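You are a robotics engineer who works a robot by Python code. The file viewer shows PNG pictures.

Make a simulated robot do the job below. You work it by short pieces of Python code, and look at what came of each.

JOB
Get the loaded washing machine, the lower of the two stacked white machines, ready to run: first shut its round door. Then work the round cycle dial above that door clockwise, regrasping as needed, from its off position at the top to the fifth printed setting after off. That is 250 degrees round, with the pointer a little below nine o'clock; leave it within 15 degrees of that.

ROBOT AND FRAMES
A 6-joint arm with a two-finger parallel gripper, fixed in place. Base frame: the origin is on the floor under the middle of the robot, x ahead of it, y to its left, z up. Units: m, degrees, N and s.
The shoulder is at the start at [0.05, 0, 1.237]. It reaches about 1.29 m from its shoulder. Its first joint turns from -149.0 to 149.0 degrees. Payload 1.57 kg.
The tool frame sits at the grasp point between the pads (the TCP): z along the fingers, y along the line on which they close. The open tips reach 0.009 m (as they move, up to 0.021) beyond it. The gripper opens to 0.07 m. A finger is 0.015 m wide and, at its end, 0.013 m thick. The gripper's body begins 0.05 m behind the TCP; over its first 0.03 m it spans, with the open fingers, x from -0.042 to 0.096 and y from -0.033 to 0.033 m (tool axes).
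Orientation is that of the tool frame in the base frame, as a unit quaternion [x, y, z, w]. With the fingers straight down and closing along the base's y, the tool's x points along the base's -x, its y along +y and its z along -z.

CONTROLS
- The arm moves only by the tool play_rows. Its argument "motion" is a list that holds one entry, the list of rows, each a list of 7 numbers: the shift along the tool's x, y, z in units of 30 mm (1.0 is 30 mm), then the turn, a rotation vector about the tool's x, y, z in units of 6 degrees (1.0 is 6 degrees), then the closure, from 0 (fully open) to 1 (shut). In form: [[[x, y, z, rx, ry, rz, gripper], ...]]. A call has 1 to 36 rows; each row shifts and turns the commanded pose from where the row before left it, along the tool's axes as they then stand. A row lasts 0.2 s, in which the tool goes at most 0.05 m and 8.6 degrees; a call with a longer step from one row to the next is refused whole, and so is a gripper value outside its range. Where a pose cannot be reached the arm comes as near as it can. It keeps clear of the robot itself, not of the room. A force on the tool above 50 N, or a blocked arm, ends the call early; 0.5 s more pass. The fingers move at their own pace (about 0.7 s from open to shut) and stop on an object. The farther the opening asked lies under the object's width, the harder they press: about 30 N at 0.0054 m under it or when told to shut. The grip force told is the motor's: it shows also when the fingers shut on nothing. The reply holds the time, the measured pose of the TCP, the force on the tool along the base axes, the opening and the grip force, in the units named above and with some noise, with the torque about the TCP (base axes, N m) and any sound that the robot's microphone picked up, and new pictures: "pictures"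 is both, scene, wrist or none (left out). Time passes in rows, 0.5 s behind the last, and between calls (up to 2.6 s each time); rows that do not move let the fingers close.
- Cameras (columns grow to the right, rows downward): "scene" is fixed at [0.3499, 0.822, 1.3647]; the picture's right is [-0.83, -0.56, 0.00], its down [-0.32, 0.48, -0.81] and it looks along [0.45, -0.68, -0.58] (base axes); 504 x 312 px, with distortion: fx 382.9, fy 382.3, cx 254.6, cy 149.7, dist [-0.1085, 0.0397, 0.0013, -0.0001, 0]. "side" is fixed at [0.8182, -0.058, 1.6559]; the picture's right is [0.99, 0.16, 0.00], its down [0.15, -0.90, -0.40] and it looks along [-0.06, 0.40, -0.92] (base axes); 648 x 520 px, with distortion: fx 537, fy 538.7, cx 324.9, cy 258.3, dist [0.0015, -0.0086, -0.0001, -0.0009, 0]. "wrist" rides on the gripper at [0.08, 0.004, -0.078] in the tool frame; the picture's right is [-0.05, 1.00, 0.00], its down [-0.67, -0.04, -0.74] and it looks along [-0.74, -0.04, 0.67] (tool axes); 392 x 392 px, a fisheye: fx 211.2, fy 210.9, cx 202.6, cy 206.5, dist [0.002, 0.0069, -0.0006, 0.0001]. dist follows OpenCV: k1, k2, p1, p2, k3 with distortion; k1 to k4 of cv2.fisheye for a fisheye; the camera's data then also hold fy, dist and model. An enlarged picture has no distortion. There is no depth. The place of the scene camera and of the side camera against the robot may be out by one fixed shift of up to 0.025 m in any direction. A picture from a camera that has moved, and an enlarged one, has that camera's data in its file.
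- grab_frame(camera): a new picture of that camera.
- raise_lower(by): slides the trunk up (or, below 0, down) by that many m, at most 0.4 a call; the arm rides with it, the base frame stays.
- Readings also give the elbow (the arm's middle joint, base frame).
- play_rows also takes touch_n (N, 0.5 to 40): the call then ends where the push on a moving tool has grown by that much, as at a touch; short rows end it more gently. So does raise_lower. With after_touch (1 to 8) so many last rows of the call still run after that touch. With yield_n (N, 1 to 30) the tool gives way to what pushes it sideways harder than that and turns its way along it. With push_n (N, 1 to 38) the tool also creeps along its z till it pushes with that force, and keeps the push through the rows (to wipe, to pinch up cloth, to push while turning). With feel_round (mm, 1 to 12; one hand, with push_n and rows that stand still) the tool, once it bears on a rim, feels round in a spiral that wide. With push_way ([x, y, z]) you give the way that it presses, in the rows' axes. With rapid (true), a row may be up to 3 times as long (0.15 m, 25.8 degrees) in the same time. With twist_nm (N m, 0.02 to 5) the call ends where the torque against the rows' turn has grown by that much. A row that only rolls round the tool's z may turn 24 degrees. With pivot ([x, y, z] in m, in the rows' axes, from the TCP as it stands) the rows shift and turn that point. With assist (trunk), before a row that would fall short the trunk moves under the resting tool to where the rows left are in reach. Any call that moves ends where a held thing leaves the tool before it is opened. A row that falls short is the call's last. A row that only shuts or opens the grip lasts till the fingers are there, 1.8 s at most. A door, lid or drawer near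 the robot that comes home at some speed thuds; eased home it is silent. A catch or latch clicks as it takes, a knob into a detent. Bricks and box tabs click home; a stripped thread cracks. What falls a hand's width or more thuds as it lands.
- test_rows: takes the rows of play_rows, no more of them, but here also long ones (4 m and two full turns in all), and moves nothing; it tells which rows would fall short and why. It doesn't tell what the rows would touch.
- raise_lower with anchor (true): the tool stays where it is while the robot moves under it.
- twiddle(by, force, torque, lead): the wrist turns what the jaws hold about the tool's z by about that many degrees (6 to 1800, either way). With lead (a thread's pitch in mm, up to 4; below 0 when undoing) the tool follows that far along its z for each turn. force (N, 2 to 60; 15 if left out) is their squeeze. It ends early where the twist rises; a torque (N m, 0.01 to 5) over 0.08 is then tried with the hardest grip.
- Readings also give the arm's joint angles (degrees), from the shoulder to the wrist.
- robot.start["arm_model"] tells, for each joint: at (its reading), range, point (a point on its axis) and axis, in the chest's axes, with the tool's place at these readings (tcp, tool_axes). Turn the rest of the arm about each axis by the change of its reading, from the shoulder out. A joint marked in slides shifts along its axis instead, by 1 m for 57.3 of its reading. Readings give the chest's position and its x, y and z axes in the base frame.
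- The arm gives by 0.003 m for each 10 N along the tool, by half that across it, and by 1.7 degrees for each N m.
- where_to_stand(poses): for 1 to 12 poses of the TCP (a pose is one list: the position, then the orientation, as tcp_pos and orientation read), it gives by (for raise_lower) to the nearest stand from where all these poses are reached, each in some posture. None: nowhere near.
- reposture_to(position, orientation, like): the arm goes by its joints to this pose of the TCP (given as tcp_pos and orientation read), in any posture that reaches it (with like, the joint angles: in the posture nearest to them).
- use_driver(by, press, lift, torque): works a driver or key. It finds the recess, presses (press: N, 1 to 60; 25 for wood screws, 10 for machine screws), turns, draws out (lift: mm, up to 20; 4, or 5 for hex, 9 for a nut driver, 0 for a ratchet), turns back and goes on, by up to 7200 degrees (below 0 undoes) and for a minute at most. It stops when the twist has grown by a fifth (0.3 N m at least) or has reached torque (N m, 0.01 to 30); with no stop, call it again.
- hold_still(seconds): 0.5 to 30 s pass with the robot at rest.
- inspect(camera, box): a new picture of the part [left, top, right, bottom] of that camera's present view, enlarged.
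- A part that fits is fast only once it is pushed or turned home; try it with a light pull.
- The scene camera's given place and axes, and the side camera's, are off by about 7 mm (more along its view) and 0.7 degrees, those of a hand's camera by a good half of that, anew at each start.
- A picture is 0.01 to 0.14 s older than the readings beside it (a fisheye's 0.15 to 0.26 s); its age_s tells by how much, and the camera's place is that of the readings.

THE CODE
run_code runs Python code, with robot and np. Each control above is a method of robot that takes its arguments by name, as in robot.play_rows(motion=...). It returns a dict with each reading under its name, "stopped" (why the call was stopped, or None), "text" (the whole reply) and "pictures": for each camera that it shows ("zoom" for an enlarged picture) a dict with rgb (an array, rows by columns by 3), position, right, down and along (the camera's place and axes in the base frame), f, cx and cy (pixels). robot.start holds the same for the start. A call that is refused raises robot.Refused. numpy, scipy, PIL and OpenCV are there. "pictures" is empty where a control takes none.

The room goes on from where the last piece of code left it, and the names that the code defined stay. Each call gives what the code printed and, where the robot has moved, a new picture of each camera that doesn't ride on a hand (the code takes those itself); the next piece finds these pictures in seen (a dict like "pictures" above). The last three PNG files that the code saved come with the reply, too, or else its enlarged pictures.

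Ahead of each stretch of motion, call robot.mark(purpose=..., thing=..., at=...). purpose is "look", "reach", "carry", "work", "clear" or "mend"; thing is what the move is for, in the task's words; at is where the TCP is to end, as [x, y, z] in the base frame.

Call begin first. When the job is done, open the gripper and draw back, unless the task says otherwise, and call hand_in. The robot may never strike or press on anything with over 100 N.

Request:
begin()

```text
The code runs in /workdir/runs/start0.
time: 0.0
tcp_pos: [0.3825, 0.4618, 1.0508]
orientation: [0.0, 1.0, 0.0, 0.0]
contact_force: [0.8, -0.2, -0.4]
torque: [-0.05, 0.02, 0.0]
gripper_width: 0.0697
finger_force: 0.2
joint angles: [-54.2, 0.0, 2.6, 2.6, 0.0, -89.9, 54.3]
elbow: [0.3265, 0.379, 1.2366]
trunk travel left (down, up): [-0.732, 0.238]
chest position: [-0.0013, -0.0002, 1.2375]
chest axes: [[1.0, -0.0004, 0.0001], [0.0004, 1.0, -0.0001], [-0.0001, 0.0001, 1.0]]
at 0 s; pictures: scene, side
```

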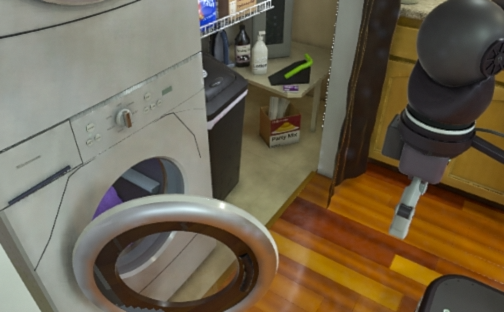

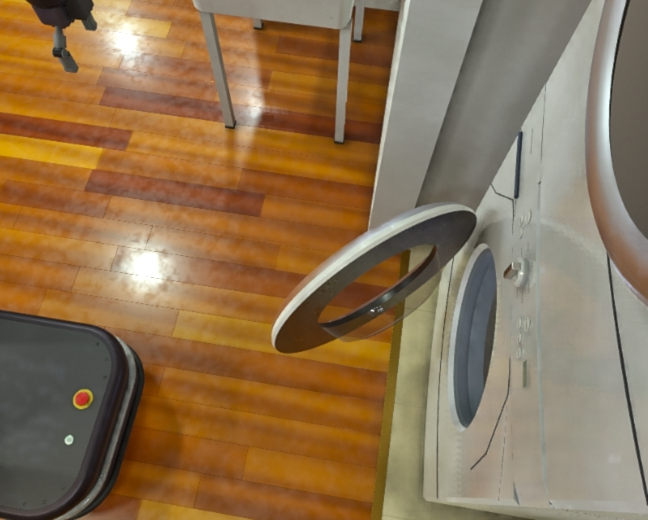

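```python
import json
from PIL import Image
def show(d,ind=0):
    for k,v in d.items():
        if isinstance(v,dict):
            print(' '*ind+k+':'); show(v,ind+2)
        elif isinstance(v,np.ndarray) and v.size>30: print(' '*ind+k, v.shape)
        else: print(' '*ind+k, v)
show(robot.start)
r=robot.grab_frame(camera='wrist')
show(r)
for c in ['scene','side']:
    p=robot.start['pictures'][c]
    Image.fromarray(p['rgb']).resize((p['rgb'].shape[1]*2,p['rgb'].shape[0]*2),Image.LANCZOS).save(c+'.png')
Image.fromarray(r['pictures']['wrist']['rgb']).resize((784,784),Image.LANCZOS).save('wrist.png')
```

```text
stopped None
text time: 0.0
tcp_pos: [0.3825, 0.4618, 1.0508]
orientation: [0.0, 1.0, 0.0, 0.0]
contact_force: [0.8, -0.2, -0.4]
torque: [-0.05, 0.02, 0.0]
gripper_width: 0.0697
finger_force: 0.2
joint angles: [-54.2, 0.0, 2.6, 2.6, 0.0, -89.9, 54.3]
elbow: [0.3265, 0.379, 1.2366]
trunk travel left (down, up): [-0.732, 0.238]
chest position: [-0.0013, -0.0002, 1.2375]
chest axes: [[1.0, -0.0004, 0.0001], [0.0004, 1.0, -0.0001], [-0.0001, 0.0001, 1.0]]
time 0.0
tcp_pos [0.3825, 0.4618, 1.0508]
orientation [0.0, 1.0, 0.0, 0.0]
contact_force [0.8, -0.2, -0.4]
torque [-0.05, 0.02, 0.0]
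gripper_width 0.0697
finger_force 0.2
joint angles [-54.2, 0.0, 2.6, 2.6, 0.0, -89.9, 54.3]
elbow [0.3265, 0.379, 1.2366]
trunk travel left (down, up) [-0.732, 0.238]
chest position [-0.0013, -0.0002, 1.2375]
chest axes [[1.0, -0.0004, 0.0001], [0.0004, 1.0, -0.0001], [-0.0001, 0.0001, 1.0]]
pictures:
  scene:
    position [0.3499 0.822  1.3647]
    right [-0.8318 -0.5551  0.    ]
    down [-0.3237  0.485  -0.8124]
    along [ 0.4509 -0.6757 -0.5831]
    f 382.9
    cx 254.6
    cy 149.7
    fy 382.3
    dist [-1.085e-01  3.970e-02  1.300e-03 -1.000e-04  0.000e+00]
    model radial
    age_s 0.125
    rgb (312, 504, 3)
  wrist:
    position [0.3032 0.4677 1.1288]
    right [0.0549 0.9985 0.001 ]
    down [ 0.6662 -0.0373  0.7448]
    along [ 0.7437 -0.0403 -0.6673]
    f 211.2
    cx 202.6
    cy 206.5
    fy 210.9
    dist [ 0.002   0.0069 -0.0006  0.0001]
    model fisheye
    age_s 0.24
    rgb (392, 392, 3)
  side:
    position [ 0.8182 -0.058   1.6559]
    right [0.9873 0.1591 0.    ]
    down [ 0.1458 -0.9046 -0.4006]
    along [-0.0637  0.3955 -0.9162]
    f 537.0
    cx 324.9
    cy 258.3
    fy 538.7
    dist [ 0.0015 -0.0086 -0.0001 -0.0009  0.    ]
    model radial
    age_s 0.115
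    rgb (520, 648, 3)
arm_model:
  at [-54.23, 0.01, 2.56, 2.56, -0.02, -89.94, 54.27]
  range [[-147.0, 147.0], [0.0, 0.0], [0.0, 18.0], [0.0, 18.0], [-164.0, 164.0], [-115.0, 115.0], [-172.0, 172.0]]
  point [[0.0502, -0.0001, -0.1099], [0.0502, -0.0001, 0.0001], [0.2867, 0.3283, 0.0001], [0.3246, 0.3808, 0.0001], [0.3246, 0.3808, 0.0001], [0.383, 0.4619, 0.0001], [0.3831, 0.462, -0.0649]]
  axis [[-0.0001, 0.0001, -1.0], [0.0, 0.0, 0.0], [0.5846, 0.8114, 0.0], [0.5846, 0.8114, 0.0], [0.5846, 0.8114, 0.0], [0.8113, -0.5846, 0.0003], [0.0008, 0.0007, -1.0]]
  slides [False, False, True, True, False, False, False]
  tcp [0.3832, 0.462, -0.186]
  tool_axes [[-1.0, 0.0007, -0.0008], [0.0007, 1.0, 0.0007], [0.0008, 0.0007, -1.0]]
stopped None
text taken
taken 
pictures:
  wrist:
    position [0.3032 0.4677 1.1288]
    right [0.0549 0.9985 0.001 ]
    down [ 0.6662 -0.0373  0.7448]
    along [ 0.7437 -0.0403 -0.6673]
    f 211.2
    cx 202.6
    cy 206.5
    fy 210.9
    dist [ 0.002   0.0069 -0.0006  0.0001]
    model fisheye
    age_s 0.24
    rgb (392, 392, 3)
at 0 s; pictures: scene.png, side.png, wrist.png
```

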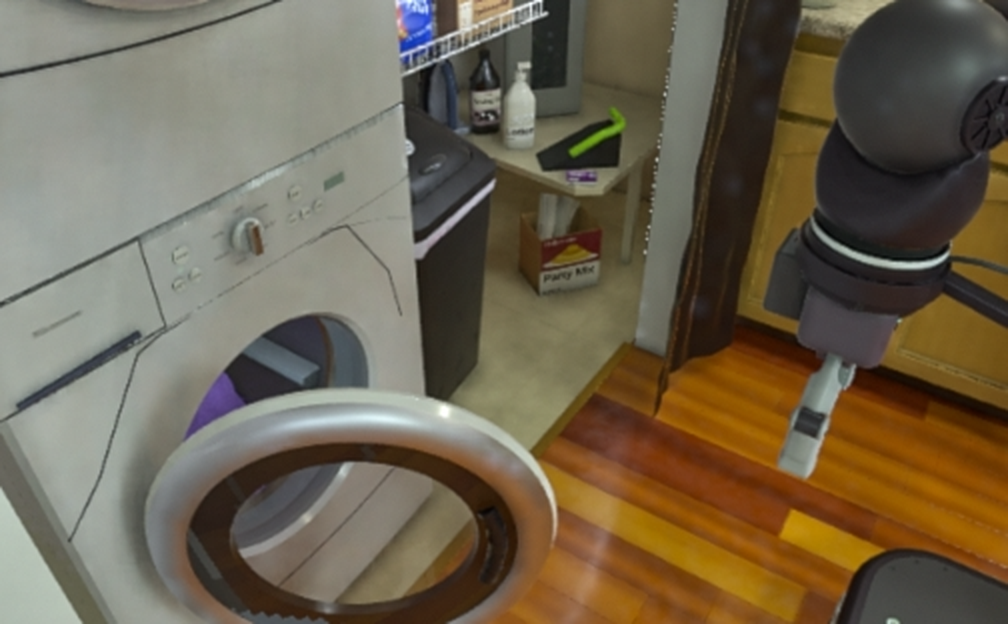

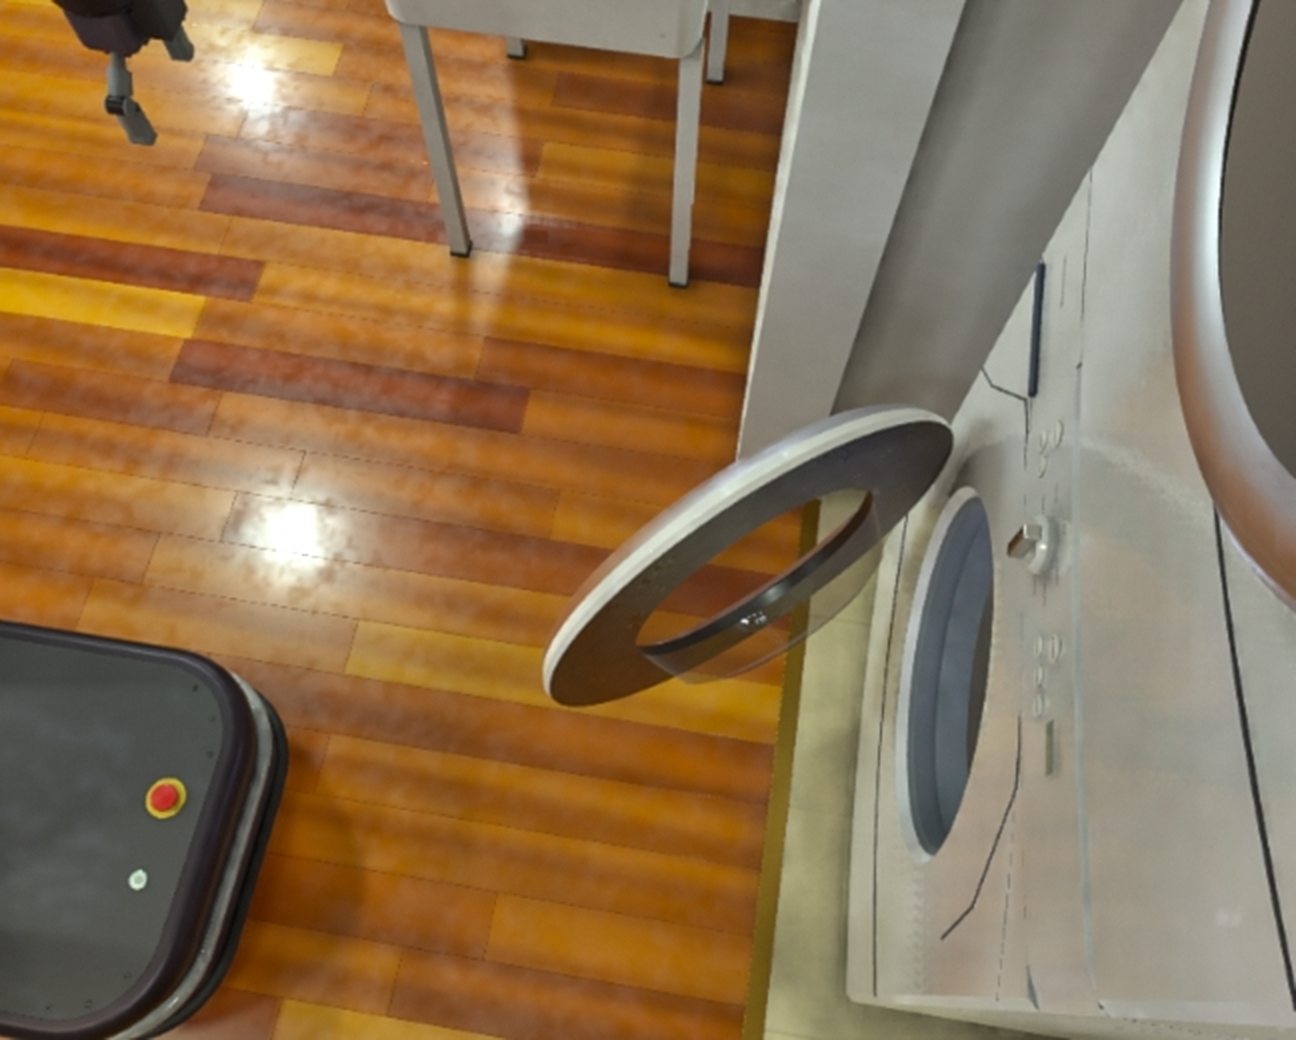

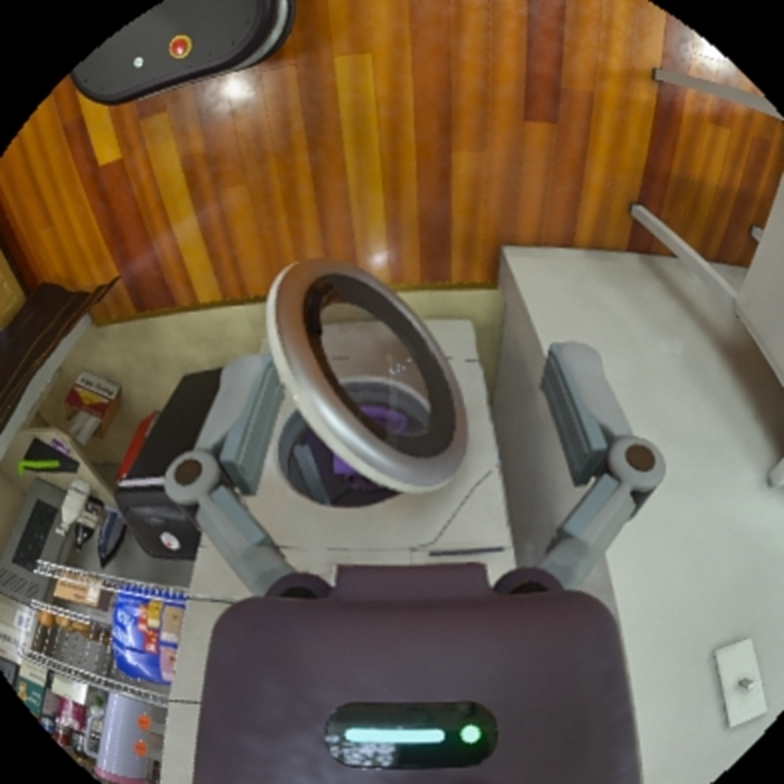

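```python
Z={}
def zoom(name,cam,box):
    r=robot.inspect(camera=cam,box=box)
    p=r['pictures']['zoom']; Z[name]=p
    Image.fromarray(p['rgb']).save(name+'.png')
    print(name,{k:(v if k!='rgb' else v.shape) for k,v in p.items()})
    return p
zoom('dial_scene','scene',[75,70,185,160])
zoom('dial_side','side',[470,200,570,400])
zoom('door_side','side',[260,180,520,440])
```

```text
dial_scene {'position': array([0.3499, 0.822 , 1.3647]), 'right': array([-0.8318, -0.5551,  0.    ]), 'down': array([-0.3237,  0.485 , -0.8124]), 'along': array([ 0.4509, -0.6757, -0.5831]), 'f': 1292.1, 'cx': 681.3, 'cy': 277.3, 'age_s': 0.125, 'rgb': (313, 504, 3)}
dial_side {'position': array([ 0.8182, -0.058 ,  1.6559]), 'right': array([0.9873, 0.1591, 0.    ]), 'down': array([ 0.1458, -0.9046, -0.4006]), 'along': array([-0.0637,  0.3955, -0.9162]), 'f': 1398.5, 'cx': -184.9, 'cy': 151.4, 'age_s': 0.115, 'rgb': (520, 648, 3)}
door_side {'position': array([ 0.8182, -0.058 ,  1.6559]), 'right': array([0.9873, 0.1591, 0.    ]), 'down': array([ 0.1458, -0.9046, -0.4006]), 'along': array([-0.0637,  0.3955, -0.9162]), 'f': 1075.8, 'cx': 193.2, 'cy': 156.4, 'age_s': 0.115, 'rgb': (520, 648, 3)}
at 0 s; pictures: dial_scene.png, dial_side.png, door_side.png
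```

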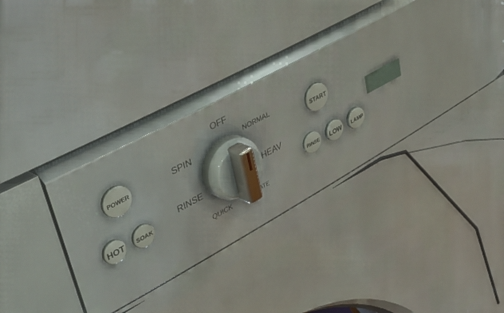

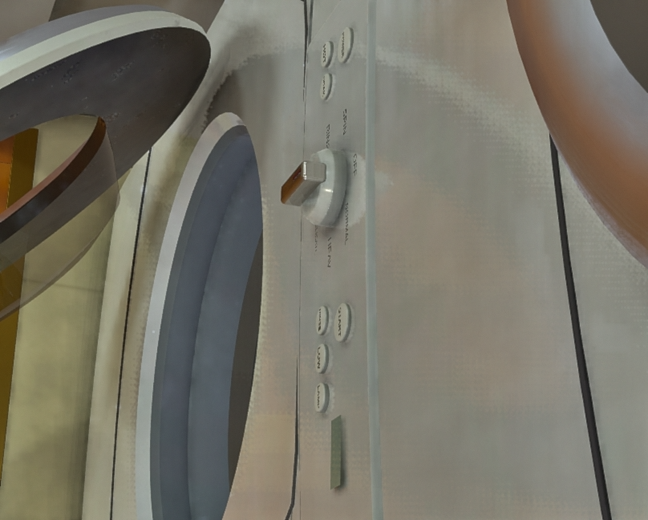

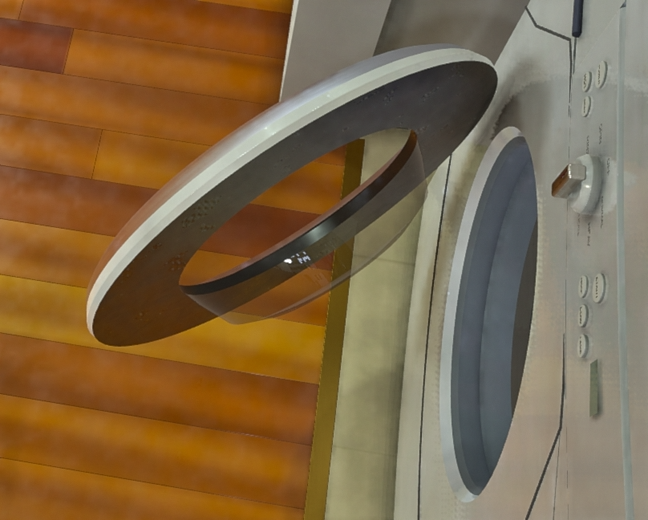

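```python
zoom('dial_scene2','scene',[84,92,168,144])
zoom('dial_side2','side',[466,230,574,316])
zoom('door_scene','scene',[60,140,290,312])
```

```text
dial_scene2 {'position': array([0.3499, 0.822 , 1.3647]), 'right': array([-0.8318, -0.5551,  0.    ]), 'down': array([-0.3237,  0.485 , -0.8124]), 'along': array([ 0.4509, -0.6757, -0.5831]), 'f': 2202.8, 'cx': 1004.9, 'cy': 343.2, 'age_s': 0.125, 'rgb': (313, 504, 3)}
dial_side2 {'position': array([ 0.8182, -0.058 ,  1.6559]), 'right': array([0.9873, 0.1591, 0.    ]), 'down': array([ 0.1458, -0.9046, -0.4006]), 'along': array([-0.0637,  0.3955, -0.9162]), 'f': 3215.8, 'cx': -845.8, 'cy': 171.8, 'age_s': 0.115, 'rgb': (520, 648, 3)}
door_scene {'position': array([0.3499, 0.822 , 1.3647]), 'right': array([-0.8318, -0.5551,  0.    ]), 'down': array([-0.3237,  0.485 , -0.8124]), 'along': array([ 0.4509, -0.6757, -0.5831]), 'f': 667.0, 'cx': 397.3, 'cy': 17.6, 'age_s': 0.125, 'rgb': (313, 504, 3)}
at 0 s; pictures: dial_scene2.png, dial_side2.png, door_scene.png
```

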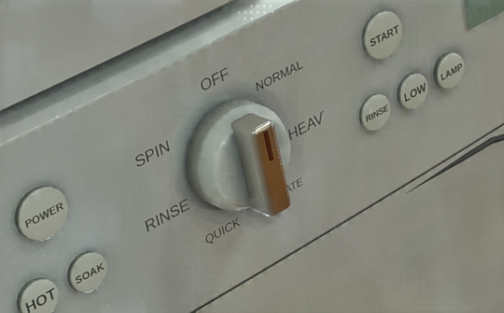

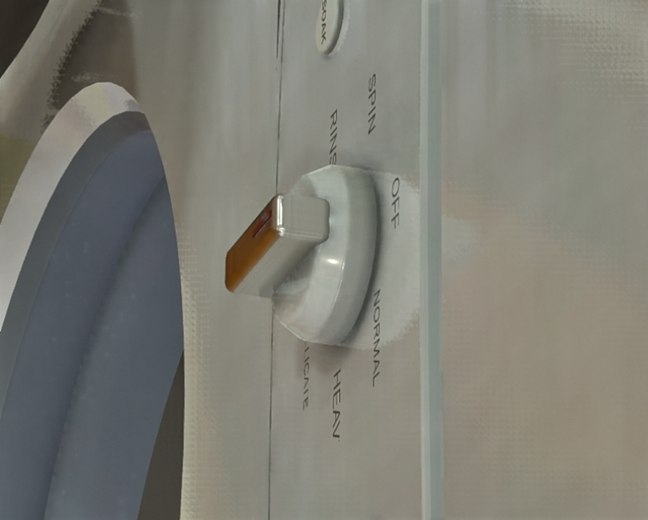

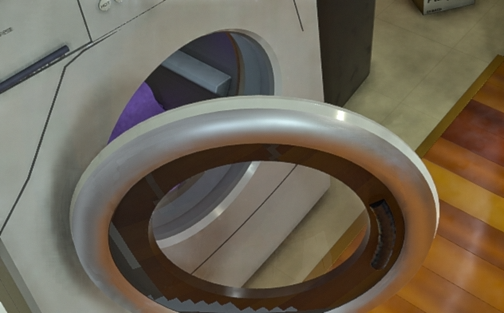

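```python
import cv2
from scipy.spatial.transform import Rotation as Rot
from scipy.optimize import least_squares
np.set_printoptions(precision=4,suppress=True)
def camR(p): return np.array([p['right'],p['down'],p['along']],float)
def ray(p,uv):
    K=np.array([[p['f'],0,p['cx']],[0,p.get('fy',p['f']),p['cy']],[0,0,1.]])
    uv=np.array(uv,float).reshape(1,1,2)
    if p.get('model')=='fisheye':
        xd=(uv[0,0,0]-p['cx'])/p['f']; yd=(uv[0,0,1]-p['cy'])/p['fy']
        td=np.hypot(xd,yd); t=td; k=p['dist']
        for _ in range(20): t=td/(1+k[0]*t**2+k[1]*t**4+k[2]*t**6+k[3]*t**8)
        d=np.array([xd/td*np.sin(t),yd/td*np.sin(t),np.cos(t)])
    else:
        D=np.array(p.get('dist',np.zeros(5)),float)
        n=cv2.undistortPoints(uv,K,D)[0,0]; d=np.array([n[0],n[1],1.])
    d=camR(p).T@d
    return np.array(p['position'],float),d/np.linalg.norm(d)
def proj(p,X):
    X=np.atleast_2d(X); c=(X-np.array(p['position']))@camR(p).T
    fy=p.get('fy',p['f'])
    if p.get('model')=='fisheye':
        r=np.hypot(c[:,0],c[:,1]); t=np.arctan2(r,c[:,2]); k=p['dist']
        td=t*(1+k[0]*t**2+k[1]*t**4+k[2]*t**6+k[3]*t**8)
        return np.c_[p['f']*td*c[:,0]/r+p['cx'],fy*td*c[:,1]/r+p['cy']]
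    x=c[:,0]/c[:,2];y=c[:,1]/c[:,2]
    D=p.get('dist',np.zeros(5)); r2=x*x+y*y
    g=1+D[0]*r2+D[1]*r2**2+D[4]*r2**3
    xd=x*g+2*D[2]*x*y+D[3]*(r2+2*x*x); yd=y*g+D[2]*(r2+2*y*y)+2*D[3]*x*y
    return np.c_[p['f']*xd+p['cx'],fy*yd+p['cy']]
def tri(*obs):
    A=np.zeros((3,3));b=np.zeros(3);rs=[ray(p,uv) for p,uv in obs]
    for o,d in rs:
        M=np.eye(3)-np.outer(d,d);A+=M;b+=M@o
    X=np.linalg.solve(A,b)
    return X,[round(float(np.linalg.norm(np.cross(X-o,d))),4) for o,d in rs]
S0=robot.start['pictures']
a,b=Z['dial_scene2'],Z['dial_side2']
print('bar top',tri((a,(262,127)),(b,(279,215))))
print('bar bot',tri((a,(280,211)),(b,(227,272))))
print('OFF',tri((a,(215,79)),(b,(396,203))))
print('NORMAL',tri((a,(279,76)),(b,(376,338))))
print('SPIN',tri((a,(153,154)),(b,(372,104))))
print('SOAK',tri((a,(88,272)),(b,(325,20))))
a,b=Z['dial_scene'],Z['dial_side']
for n,u,v in [('power',(118,202),(345,45)),('hot',(115,252),(326,54)),('soak',(144,236),(326,86)),('start',(317,97),(342,322)),('rinse',(312,142),(321,320)),('low',(335,130),(320,358)),('lamp',(356,118),(320,397)),('disp',(382,75),(336,452))]:
    print(n,tri((a,u),(b,v)))
for c in ['scene','side']:
    print(c,proj(S0[c],[[0.3825,0.4618+s*0.035,1.0508-0.009] for s in (-1,1)]))
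zoom('g_scene','scene',[360,160,460,250]); zoom('g_side','side',[20,0,128,86])
```

```text
bar top (array([1.0613, 0.314 , 0.888 ]), [0.0081, 0.0081])
bar bot (array([1.0607, 0.3146, 0.8463]), [0.0083, 0.0083])
OFF (array([1.0857, 0.3146, 0.9039]), [0.008, 0.008])
NORMAL (array([1.0857, 0.2824, 0.8907]), [0.0082, 0.0082])
SPIN (array([1.0859, 0.3519, 0.885 ]), [0.0082, 0.0082])
SOAK (array([1.085 , 0.395 , 0.8495]), [0.0086, 0.0086])
power (array([1.0858, 0.4064, 0.8834]), [0.008, 0.008])
hot (array([1.0859, 0.4187, 0.8485]), [0.0084, 0.0084])
soak (array([1.0859, 0.3947, 0.8488]), [0.0081, 0.0081])
start (array([1.0852, 0.2229, 0.8852]), [0.0076, 0.0076])
rinse (array([1.0851, 0.2351, 0.8503]), [0.0083, 0.0083])
low (array([1.0846, 0.2111, 0.8504]), [0.0079, 0.0079])
lamp (array([1.085 , 0.1873, 0.8505]), [0.0079, 0.0079])
disp (array([1.0872, 0.1505, 0.8734]), [0.0082, 0.0082])
scene [[408.3441 197.7779]
 [391.0643 233.3283]]
side [[82.2366 81.8245]
 [97.935  45.7395]]
g_scene {'position': array([0.3499, 0.822 , 1.3647]), 'right': array([-0.8318, -0.5551,  0.    ]), 'down': array([-0.3237,  0.485 , -0.8124]), 'along': array([ 0.4509, -0.6757, -0.5831]), 'f': 1278.7, 'cx': -281.1, 'cy': -34.6, 'age_s': 0.125, 'rgb': (313, 504, 3)}
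g_side {'position': array([ 0.8182, -0.058 ,  1.6559]), 'right': array([0.9873, 0.1591, 0.    ]), 'down': array([ 0.1458, -0.9046, -0.4006]), 'along': array([-0.0637,  0.3955, -0.9162]), 'f': 3215.8, 'cx': 1825.4, 'cy': 1545.1, 'age_s': 0.115, 'rgb': (520, 648, 3)}
at 0 s; pictures: g_scene.png, g_side.png
```

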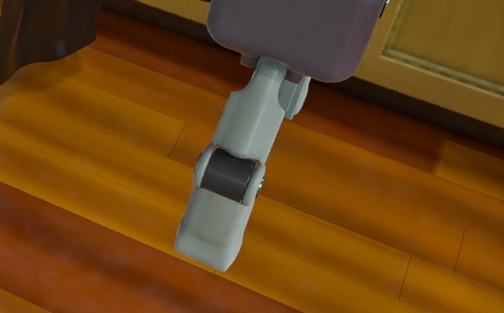

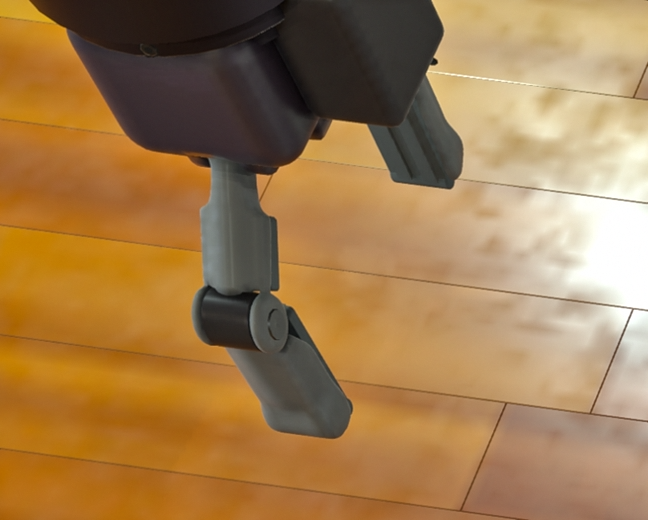

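```python
zoom('w1','wrist',[120,120,270,290])
zoom('w2','wrist',[230,20,380,170])
zoom('w3','wrist',[30,0,160,100])
```

```text
w1 {'position': array([0.3032, 0.4677, 1.1288]), 'right': array([0.0549, 0.9985, 0.001 ]), 'down': array([ 0.6662, -0.0373,  0.7448]), 'along': array([ 0.7437, -0.0403, -0.6673]), 'f': 435.0, 'cx': 214.7, 'cy': 199.6, 'age_s': 0.24, 'rgb': (392, 392, 3)}
w2 {'position': array([0.3032, 0.4677, 1.1288]), 'right': array([0.0549, 0.9985, 0.001 ]), 'down': array([ 0.6662, -0.0373,  0.7448]), 'along': array([ 0.7437, -0.0403, -0.6673]), 'f': 194.7, 'cx': -25.8, 'cy': 417.4, 'age_s': 0.24, 'rgb': (392, 392, 3)}
w3 {'position': array([0.3032, 0.4677, 1.1288]), 'right': array([0.0549, 0.9985, 0.001 ]), 'down': array([ 0.6662, -0.0373,  0.7448]), 'along': array([ 0.7437, -0.0403, -0.6673]), 'f': 204.1, 'cx': 437.4, 'cy': 437.4, 'age_s': 0.24, 'rgb': (392, 392, 3)}
at 0 s; pictures: w1.png, w2.png, w3.png
```

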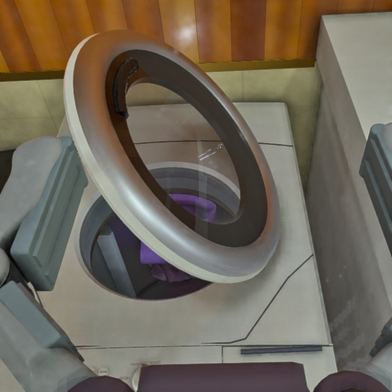

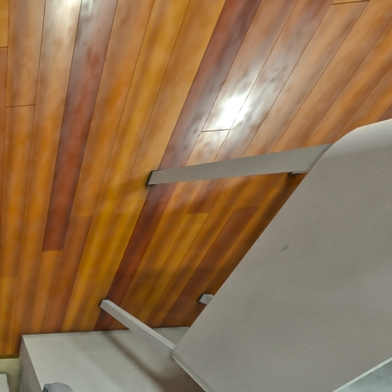

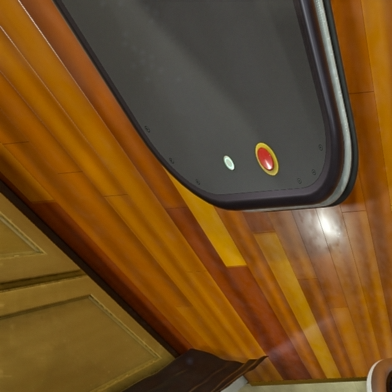

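```python
def h(u,v): return ((u+.5)/2-.5,(v+.5)/2-.5)
W0=S0['wrist']
obs={
 'estop':[('wrist',Z['w3'],(266,158)),('side',S0['side'],h(165,797))],
 'led':[('wrist',Z['w3'],(228.5,162)),('side',S0['side'],h(138,880))],
 'leg1':[('wrist',Z['w2'],(149,185)),('side',S0['side'],h(469,256))],
 'leg2':[('wrist',Z['w2'],(100,306)),('side',S0['side'],h(687,287))],
 'hR':[('wrist',Z['w1'],(241,351)),('scene',S0['scene'],h(139,336)),('side',S0['side'],h(1033,395))],
 'hL':[('wrist',Z['w1'],(322,349)),('scene',S0['scene'],h(19,405)),('side',S0['side'],h(1041,264))],
 'crk':[('wrist',Z['w1'],(244,339)),('scene',S0['scene'],h(137,353)),('side',S0['side'],h(993,387))],
 'crkend':[('wrist',Z['w1'],(313,256)),('scene',S0['scene'],h(72,541))],
 'crk2':[('scene',S0['scene'],h(388,270)),('side',S0['side'],h(972,909))],
 'crk3':[('scene',S0['scene'],h(401,315)),('side',S0['side'],h(942,939))],
 'bartop':[('scene',Z['dial_scene2'],(262,127)),('side',Z['dial_side2'],(279,215))],
 'barbot':[('scene',Z['dial_scene2'],(280,211)),('side',Z['dial_side2'],(227,272))],
 'OFF':[('scene',Z['dial_scene2'],(215,79)),('side',Z['dial_side2'],(396,203))],
 'SPIN':[('scene',Z['dial_scene2'],(153,154)),('side',Z['dial_side2'],(372,104))],
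 'NORMAL':[('scene',Z['dial_scene2'],(279,76)),('side',Z['dial_side2'],(376,338))],
}
for n,u,v in [('power',(118,202),(345,45)),('hot',(115,252),(326,54)),('start',(317,97),(342,322)),('lamp',(356,118),(320,397))]:
    obs[n]=[('scene',Z['dial_scene'],u),('side',Z['dial_side'],v)]
tip=np.array([0.3825,0.4618,1.0508-0.009])
known=[('side',Z['g_side'],(423,186),tip+[0,0.036,0]),('side',Z['g_side'],(304,434),tip+[0,-0.046,0]),('scene',Z['g_scene'],(200,264),tip+[0,0.046,0])]
floor=['leg1','leg2']
def corr(p,dp,dr):
    q=dict(p);R=Rot.from_rotvec(dr).as_matrix()
    q['position']=np.array(p['position'])+dp
    for k in ['right','down','along']: q[k]=R@np.array(p[k])
    return q
names=list(obs)
X0=np.array([tri(*[(p,uv) for c,p,uv in obs[n]])[0] for n in names])
def cams(x): return {'scene':(x[0:3]+x[3:6],x[6:9]),'side':(x[0:3]+x[9:12],x[12:15]),'wrist':(x[15:18],x[18:21])}
def angres(p,uv,X):
    o,d=ray(p,uv);v=X-o;v/=np.linalg.norm(v);return np.cross(d,v)
def res(x):
    C=cams(x);X=x[21:].reshape(-1,3);r=[]
    for n,Xi in zip(names,X):
        for c,p,uv in obs[n]:
            r+=list(angres(corr(p,*C[c]),uv,Xi)/(0.003 if c=='wrist' else 0.0015))
        if n in floor: r.append(Xi[2]/0.005)
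    for c,p,uv,Xk in known: r+=list(angres(corr(p,*C[c]),uv,Xk)/0.004)
    r+=list(x[0:3]/0.012)+list(x[3:6]/0.005)+list(x[9:12]/0.005)+list(x[15:18]/0.003)
    r+=list(x[6:9]/0.008)+list(x[12:15]/0.008)+list(x[18:21]/0.005)
    return np.array(r)
sol=least_squares(res,np.r_[np.zeros(21),X0.ravel()],loss='soft_l1')
C=cams(sol.x);print(C,sol.cost)
PX=dict(zip(names,sol.x[21:].reshape(-1,3)))
for n in names: print(n,PX[n],[round(float(np.linalg.norm(angres(corr(p,*C[c]),uv,PX[n])))*1000,1) for c,p,uv in obs[n]])
print(robot.test_rows(motion=[[[0,0,1,0,0,0,0]]*15])['text'])
```

```text
{'scene': (array([ 0.0119, -0.0117, -0.0215]), array([-0.0043,  0.0093, -0.0052])), 'side': (array([ 0.0109, -0.0153, -0.0134]), array([ 0.005 , -0.0029,  0.0007])), 'wrist': (array([ 0.0015, -0.0002, -0.0046]), array([ 0.0006, -0.0006,  0.0029]))} 22.000011955629052
estop [0.1998 0.0516 0.2733] [1.9, 0.7]
led [ 0.1999 -0.0477  0.2703] [1.3, 0.5]
leg1 [0.3003 1.1171 0.0004] [1.8, 0.7]
leg2 [0.7123 1.1134 0.0003] [0.5, 0.2]
hR [1.0973 0.4744 0.7935] [1.8, 0.4, 0.2]
hL [1.1021 0.622  0.7938] [5.1, 0.8, 0.4]
crk [1.0677 0.4867 0.7837] [5.8, 12.5, 4.4]
crkend [1.0932 0.6396 0.5898] [0.8, 0.2]
crk2 [1.1011 0.0393 0.6451] [0.9, 0.7]
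crk3 [1.1018 0.019  0.5397] [0.0, 0.0]
bartop [1.0708 0.3015 0.8665] [0.0, 0.0]
barbot [1.0699 0.3022 0.8249] [0.0, 0.0]
OFF [1.0954 0.302  0.8823] [0.2, 0.2]
SPIN [1.0955 0.3395 0.8636] [0.2, 0.2]
NORMAL [1.0954 0.2696 0.8689] [0.1, 0.1]
power [1.0953 0.3941 0.8623] [0.6, 0.6]
hot [1.0951 0.4064 0.8275] [0.3, 0.3]
start [1.095  0.2099 0.8631] [0.5, 0.4]
lamp [1.0946 0.1741 0.8283] [0.2, 0.1]
would fall short: row 1, 2, 3, 4, 5, 6, 7, 8, 9, 10, 11, 12, 13, 14, 15 (row 1: the arm can't take that pose from this posture; short by 0.03 m and 0.0 degrees; the last pose is in reach with the trunk moved by -0.45 m; with assist the robot looks for a place from which the rows are in reach)
at 0 s; pictures: scene, side
```

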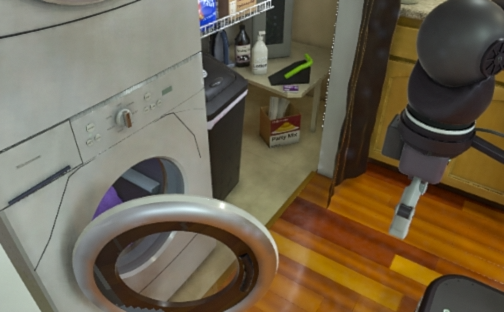

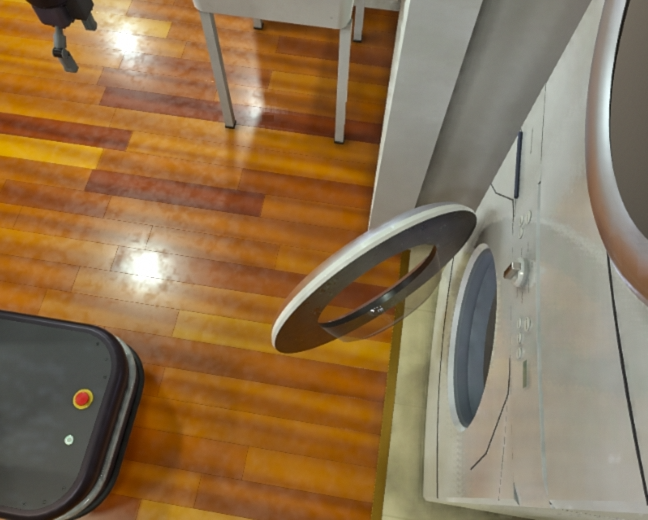

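```python
def cc(name,cam): return corr(Z[name],*C[cam])
ds,dc,dw=cc('door_side','side'),cc('door_scene','scene'),cc('w1','wrist')
for n,s in [('door_side',2),('door_scene',2.5),('w1',3)]:
    im=Image.fromarray(Z[n]['rgb']); im.resize((int(im.width*s),int(im.height*s)),Image.LANCZOS).save(n+'_big.png')
```

```text
at 0 s; pictures: door_side_big.png, door_scene_big.png, w1_big.png
```

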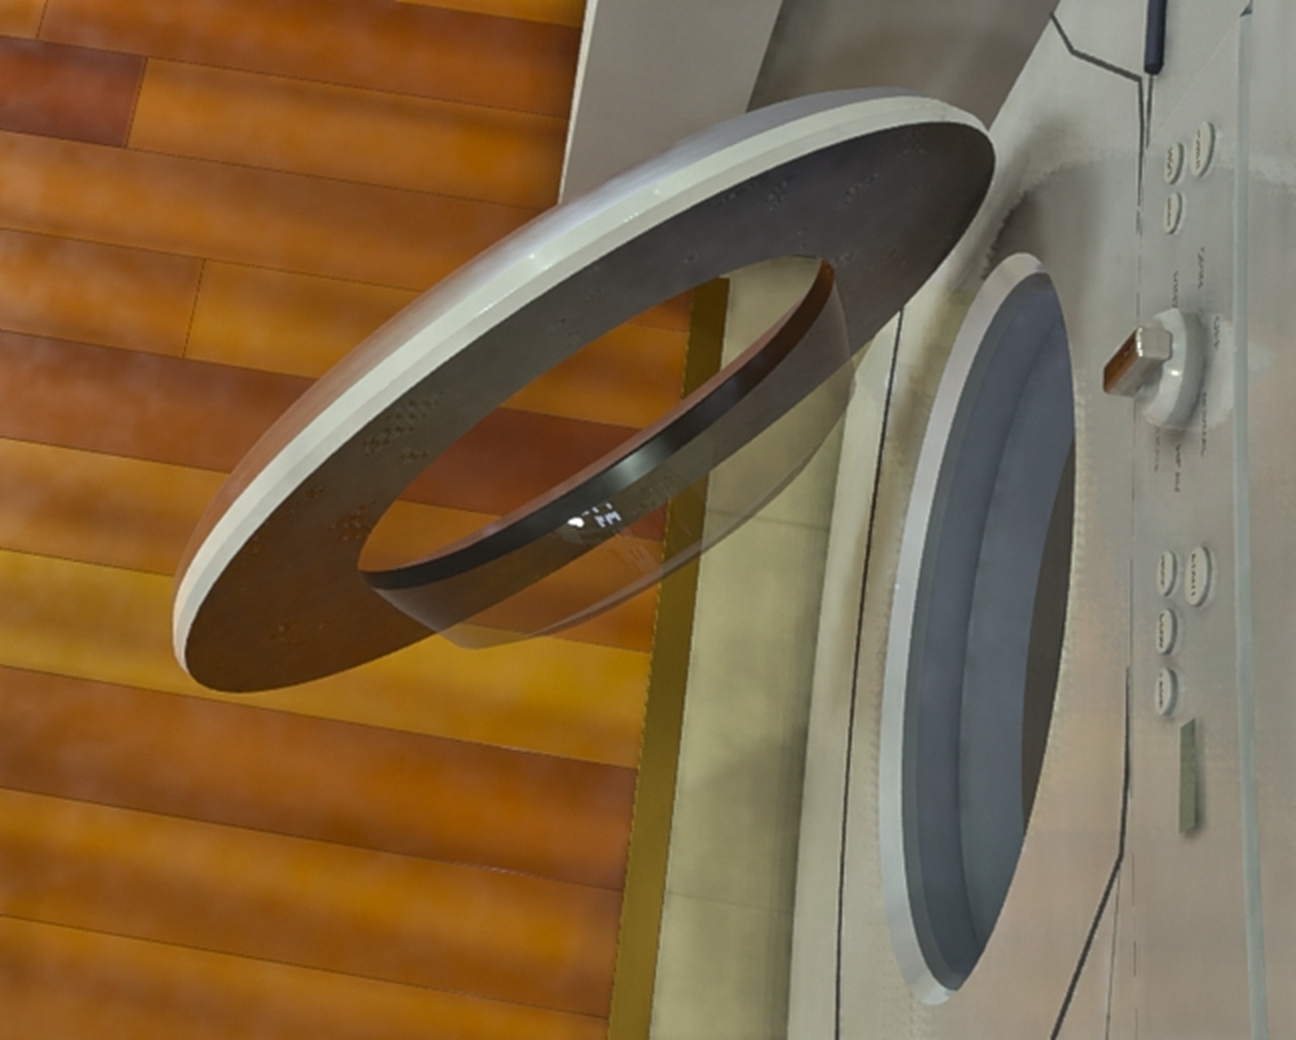

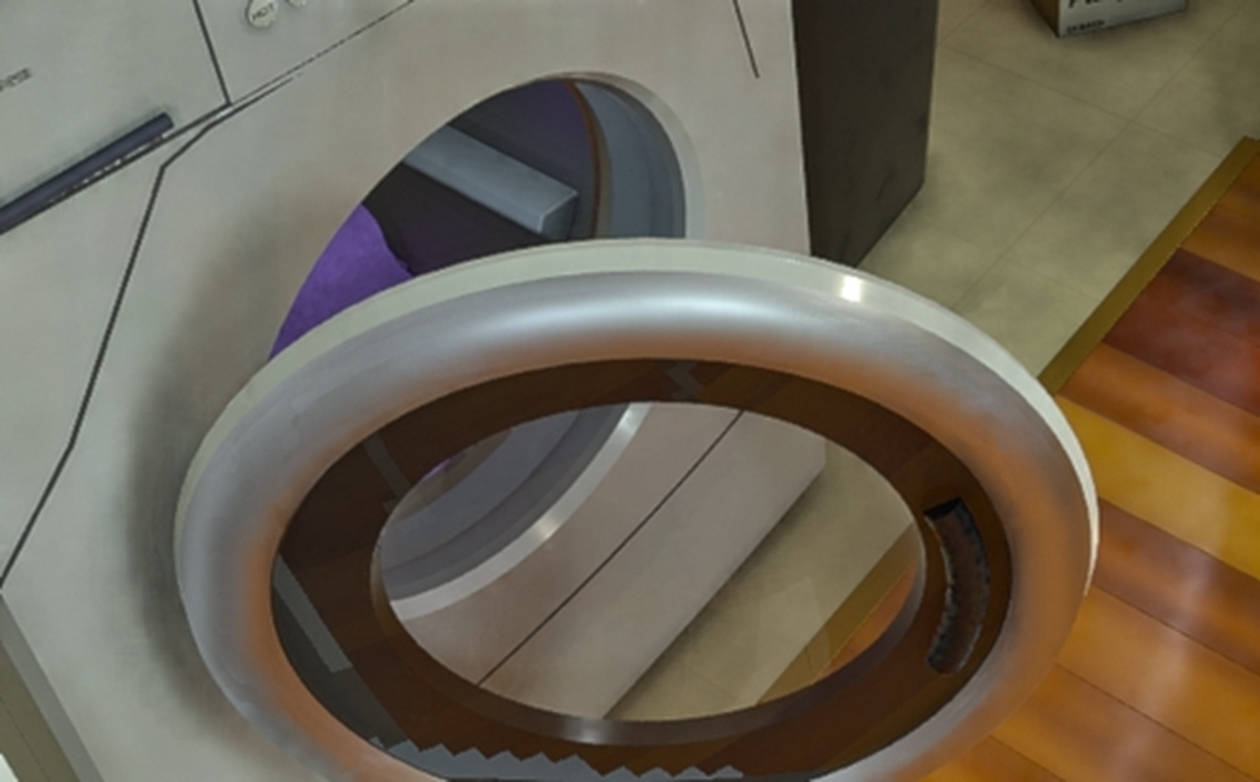

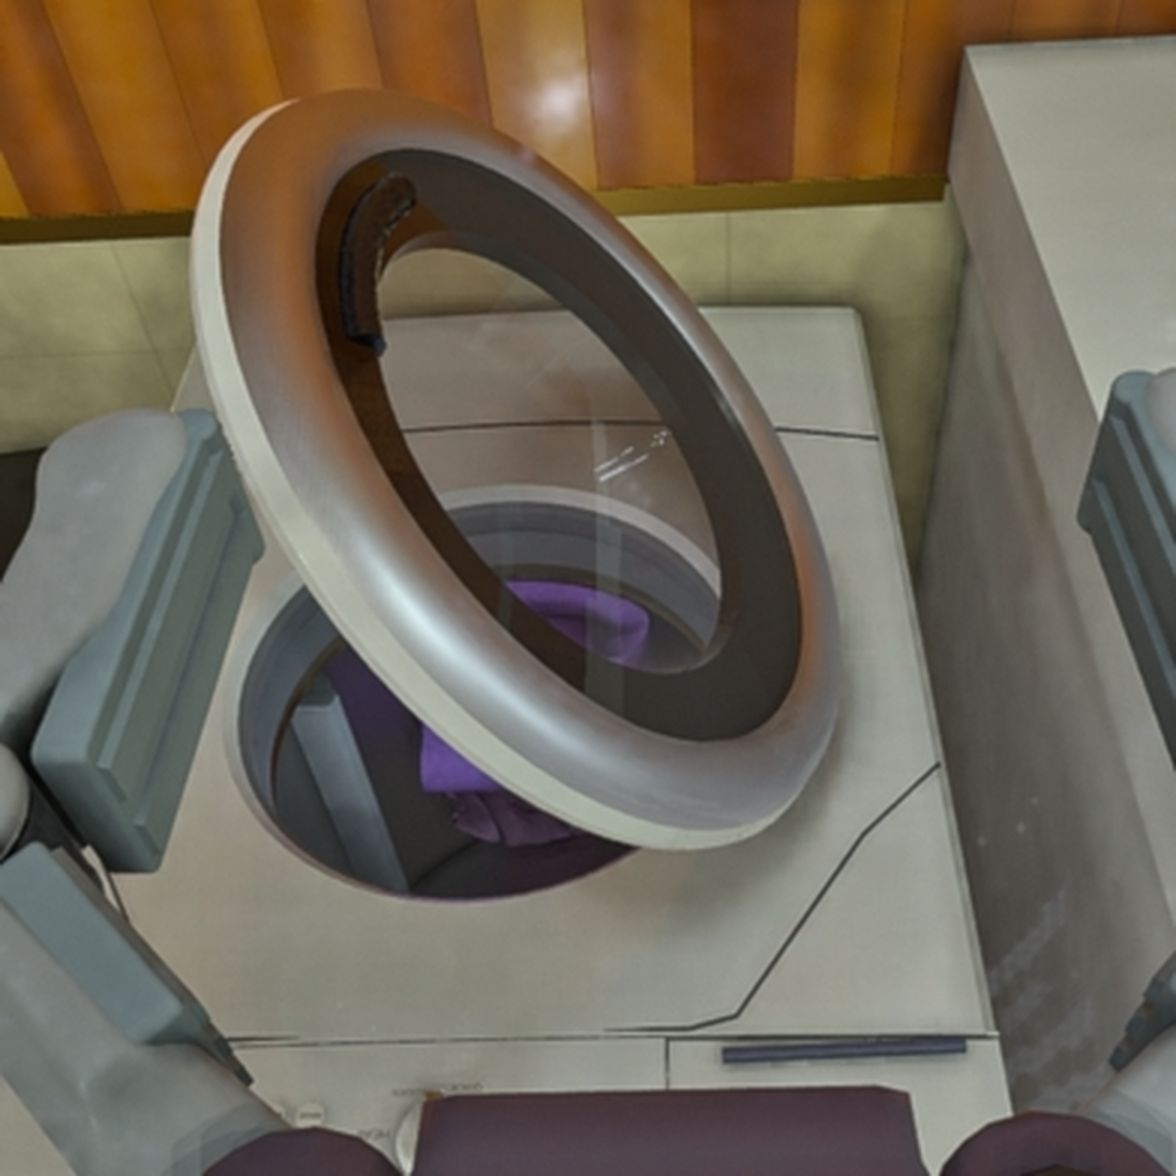

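```python
def sc(pts,s): return [((u+.5)/s-.5,(v+.5)/s-.5) for u,v in pts]
back=[(ds,sc([(186,655),(205,598),(290,495),(400,397),(540,297),(700,203),(820,150),(940,122),(995,160),(960,245),(905,304),(240,692),(340,672),(430,637)],2)),
      (dc,sc([(640,238),(500,255),(380,292),(275,357),(800,254),(950,310),(1040,385)],2.5)),
      (dw,sc([(192,280),(215,405),(300,572),(420,718),(560,820),(680,850)],3))]
band=[(dc,sc([(640,271),(500,286),(380,325),(280,385),(200,480),(800,286),(940,339),(1040,420),(1088,520)],2.5)),
      (dw,sc([(220,240),(232,340),(290,490),(400,640),(520,755),(640,820),(720,831),(250,140)],3))]
inner=[(dc,sc([(640,358),(500,376),(380,430),(290,520),(271,600),(310,690),(380,745),(800,380),(930,440),(1012,560),(985,660),(900,738)],2.5)),
       (dw,sc([(316,250),(345,170),(400,148),(500,175),(620,265),(730,410),(790,550),(800,650),(770,720),(710,742),(620,715),(500,620),(400,480),(340,360)],3))]
ap=[(ds,sc([(1020,254),(1060,305),(1074,430),(1060,680),(1020,860),(975,970),(935,1003),(895,950),(882,760),(900,540),(945,360),(985,280)],2)),
    (dc,sc([(575,72),(500,92),(400,163),(320,262),(660,100),(703,200),(610,470),(520,562),(420,616)],2.5)),
    (dw,sc([(224,720),(255,810),(350,880),(470,902),(600,868),(520,485),(640,512),(270,600)],3))]
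def ringres(sets,c,n,R):
    r=[]
    for p,pts in sets:
        for uv in pts:
            o,d=ray(p,uv);t=((c-o)@n)/(d@n);X=o+t*d;v=X-c
            rad=v/np.linalg.norm(v); tang=np.cross(n,rad); m=np.cross(d,tang);m/=np.linalg.norm(m)
            r.append((np.linalg.norm(v)-R)*abs(m@rad))
    return r
def f(x):
    c=x[:3];a=x[3];n=np.array([-np.cos(a),np.sin(a),0])
    return np.array(ringres(back,c,n,x[4])+ringres(band,c+n*x[5],n,x[6])+ringres(inner,c+n*x[7],n,x[8]))
s=least_squares(f,[0.88,0.41,0.52,1.0,0.23,0.02,0.23,0.03,0.18]);print(s.x,np.degrees(s.x[3]),np.std(s.fun));DX=s.x
s2=least_squares(lambda x:np.array(ringres(ap,x[:3],np.array([-1.,0,0]),x[3])),[1.1,0.3,0.52,0.16]);print(s2.x,np.std(s2.fun))
# hinge: rotation by angle a about a vertical axis takes the shut centre to the open centre
a=DX[3]
for xb in [1.094,1.098,1.102]:
    c0=np.array([xb,s2.x[1]]);Rm=np.array([[np.cos(a),np.sin(a)],[-np.sin(a),np.cos(a)]])
    H=np.linalg.solve(np.eye(2)-Rm,DX[:2]-Rm@c0);print(xb,H)
print('wall corner',[o+d*(-o[2]/d[2]) for o,d in [ray(dw,(966/3,45/3))]])
zoom('door_edge','side',[262,270,370,356])
```

```text
[0.8837 0.3804 0.4803 0.8791 0.2695 0.0223 0.2668 0.0351 0.2156] 50.3671758637078 0.0015610226148475774
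[1.0981 0.3035 0.4775 0.2064] 0.0011547626146294573
1.094 [1.0706 0.5655]
1.098 [1.0726 0.5698]
1.102 [1.0746 0.574 ]
wall corner [array([0.8474, 0.7235, 0.    ])]
door_edge {'position': array([ 0.8182, -0.058 ,  1.6559]), 'right': array([0.9873, 0.1591, 0.    ]), 'down': array([ 0.1458, -0.9046, -0.4006]), 'along': array([-0.0637,  0.3955, -0.9162]), 'f': 3223.1, 'cx': 377.2, 'cy': -67.6, 'age_s': 0.115, 'rgb': (520, 648, 3)}
at 0 s; pictures: door_edge.png
```

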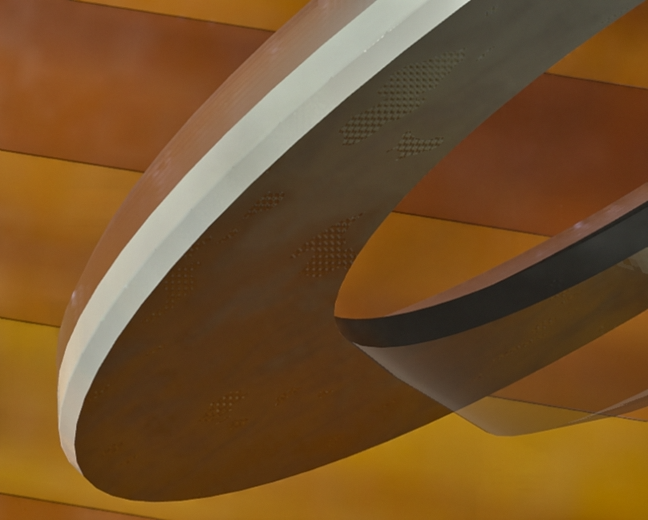

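```python
AM=robot.start['arm_model']
def fk(q,chest):
    R=np.eye(3);t=np.zeros(3)
    for i in range(7):
        ax=np.array(AM['axis'][i],float);d=q[i]-AM['at'][i]
        if np.linalg.norm(ax)<.5: continue
        ax/=np.linalg.norm(ax)
        if AM['slides'][i]: Ri=np.eye(3);ti=ax*d/57.3
        else:
            Ri=Rot.from_rotvec(ax*np.radians(d)).as_matrix();p=np.array(AM['point'][i]);ti=p-Ri@p
        t=R@ti+t;R=R@Ri
    return R@np.array(AM['tcp'])+t+chest, R@np.array(AM['tool_axes']).T
L=0.186;SH=np.array([0.049,0.0])
def Rz(a): return Rot.from_euler('z',a,degrees=True).as_matrix()
def Rx(a): return Rot.from_euler('x',a,degrees=True).as_matrix()
def Ry(a): return Rot.from_euler('y',a,degrees=True).as_matrix()
B=np.array([[0,0,1],[0,1,0],[-1,0,0.]])  # tool axes with arm along x, q5=q6=q7=0
def wristR(yaw,q5,q6,q7): return Rz(yaw)@Rx(q5)@Ry(-q6)@Rx(q7)@B
def ik(p,R):
    w=p-L*R[:,2];v=w[:2]-SH;yaw=np.degrees(np.arctan2(v[1],v[0]))
    e=Rot.from_matrix(Rz(-yaw)@R@B.T).as_euler('XYX',degrees=True)
    return np.array([-yaw,np.linalg.norm(v),w[2],e[0],-e[1],e[2]])
def toolR(head,pitch,roll):  # roll 0 = camera above
    return Rz(head)@Ry(pitch)@Rx(180+roll)@B
def pose(r): return np.array(r['tcp_pos'],float),Rot.from_quat(r['orientation']).as_matrix()
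def rows_from(p,R,poses,g):
    rows=[];g=np.broadcast_to(g,len(poses))
    for (p2,R2),gi in zip(poses,g):
        rows.append([float(v) for v in list(R.T@(p2-p)/0.03)+list(np.degrees(Rot.from_matrix(R.T@R2).as_rotvec())/6)+[gi]]);p,R=p2,R2
    return rows
def rstat(rows):
    a=np.array(rows);return len(a),'max mm',round(np.linalg.norm(a[:,:3],axis=1).max()*30,1),'max deg',round(np.linalg.norm(a[:,3:6],axis=1).max()*6,1)
def ease(n,r=0.25):
    t=(np.arange(n)+.5)/n;v=np.minimum(1,np.minimum(t,1-t)/r);v=np.sin(v*np.pi/2);return np.cumsum(v)/v.sum()
H=np.array([1.072,0.568]);P0=np.array([1.052,0.109]);ZC=0.62;PIT=20;TIP=0.019
def doorpose(a):
    c,s=np.cos(np.radians(a)),np.sin(np.radians(a))
    xy=H+np.array([[c,s],[-s,c]])@(P0-H)
    R=toolR(-5-0.6*a,PIT,0 )
    R=R@Rz(np.interp(a,[0,56],[25,10]))
    return np.r_[xy,ZC]-TIP*R[:,2],R
p0,R0=pose(robot.start);print('start',ik(p0,R0))
for a in [57,50,40,20,10,0]: print(a,doorpose(a)[0],ik(*doorpose(a)))
print('dial',ik(np.array([1.075,0.302,0.846]),toolR(0,0,0)))
def reach_path(p,R,p1,R1,n):
    j0,j1=ik(p,R),ik(p1,R1);w0=p-L*R[:,2];w1=p1-L*R1[:,2];w1[2]=w0[2];out=[]
    for s in ease(n,0.18):
        w=w0+(w1-w0)*s;v=w[:2]-SH;j=j0+(j1-j0)*s
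        Ri=wristR(np.degrees(np.arctan2(v[1],v[0])),*j[3:]);out.append((w+L*Ri[:,2],Ri))
    return out
path=reach_path(p0,R0,*doorpose(57),26)
rows=rows_from(p0,R0,path,np.clip(np.linspace(0.05,1.5,26),0,1));print(rstat(rows))
print(np.array([p for p,_ in path])[::3])
print(robot.test_rows(motion=[rows])['text'])
```

```text
start [-54.1642   0.5696   1.2368   0.     -90.      54.1642]
57 [0.6623 0.3461 0.6265] [-43.6918   0.6609   0.6901 -69.8575 -83.3225 -82.4422]
50 [0.6929 0.2985 0.6265] [-38.5332   0.6401   0.6901 -69.2164 -74.5519 -84.1656]
40 [0.746  0.2379 0.6265] [-30.664    0.6326   0.6901 -67.1343 -61.666  -87.0324]
20 [0.8791 0.1487 0.6265] [-16.774    0.6925   0.6901 -56.7865 -38.638  -97.4426]
10 [0.9551 0.1229 0.6265] [ -12.006     0.7509    0.6901  -47.0378  -30.1226 -106.5306]
0 [1.0342 0.1106 0.6265] [  -8.8155    0.8208    0.6901  -33.2684  -24.1459 -119.284 ]
dial [-19.7747   0.8926   0.846  -90.     -19.7747 -90.    ]
(26, 'max mm', np.float64(15.8), 'max deg', np.float64(6.9))
[[0.385  0.4609 1.0508]
 [0.4171 0.4491 1.0523]
 [0.4606 0.4318 1.0584]
 [0.5023 0.4142 1.0693]
 [0.5415 0.3969 1.0846]
 [0.578  0.3806 1.1038]
 [0.6113 0.366  1.1265]
 [0.6414 0.3537 1.152 ]
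 [0.6609 0.3466 1.1716]]
every row is in reach
at 0 s; pictures: scene, side
```

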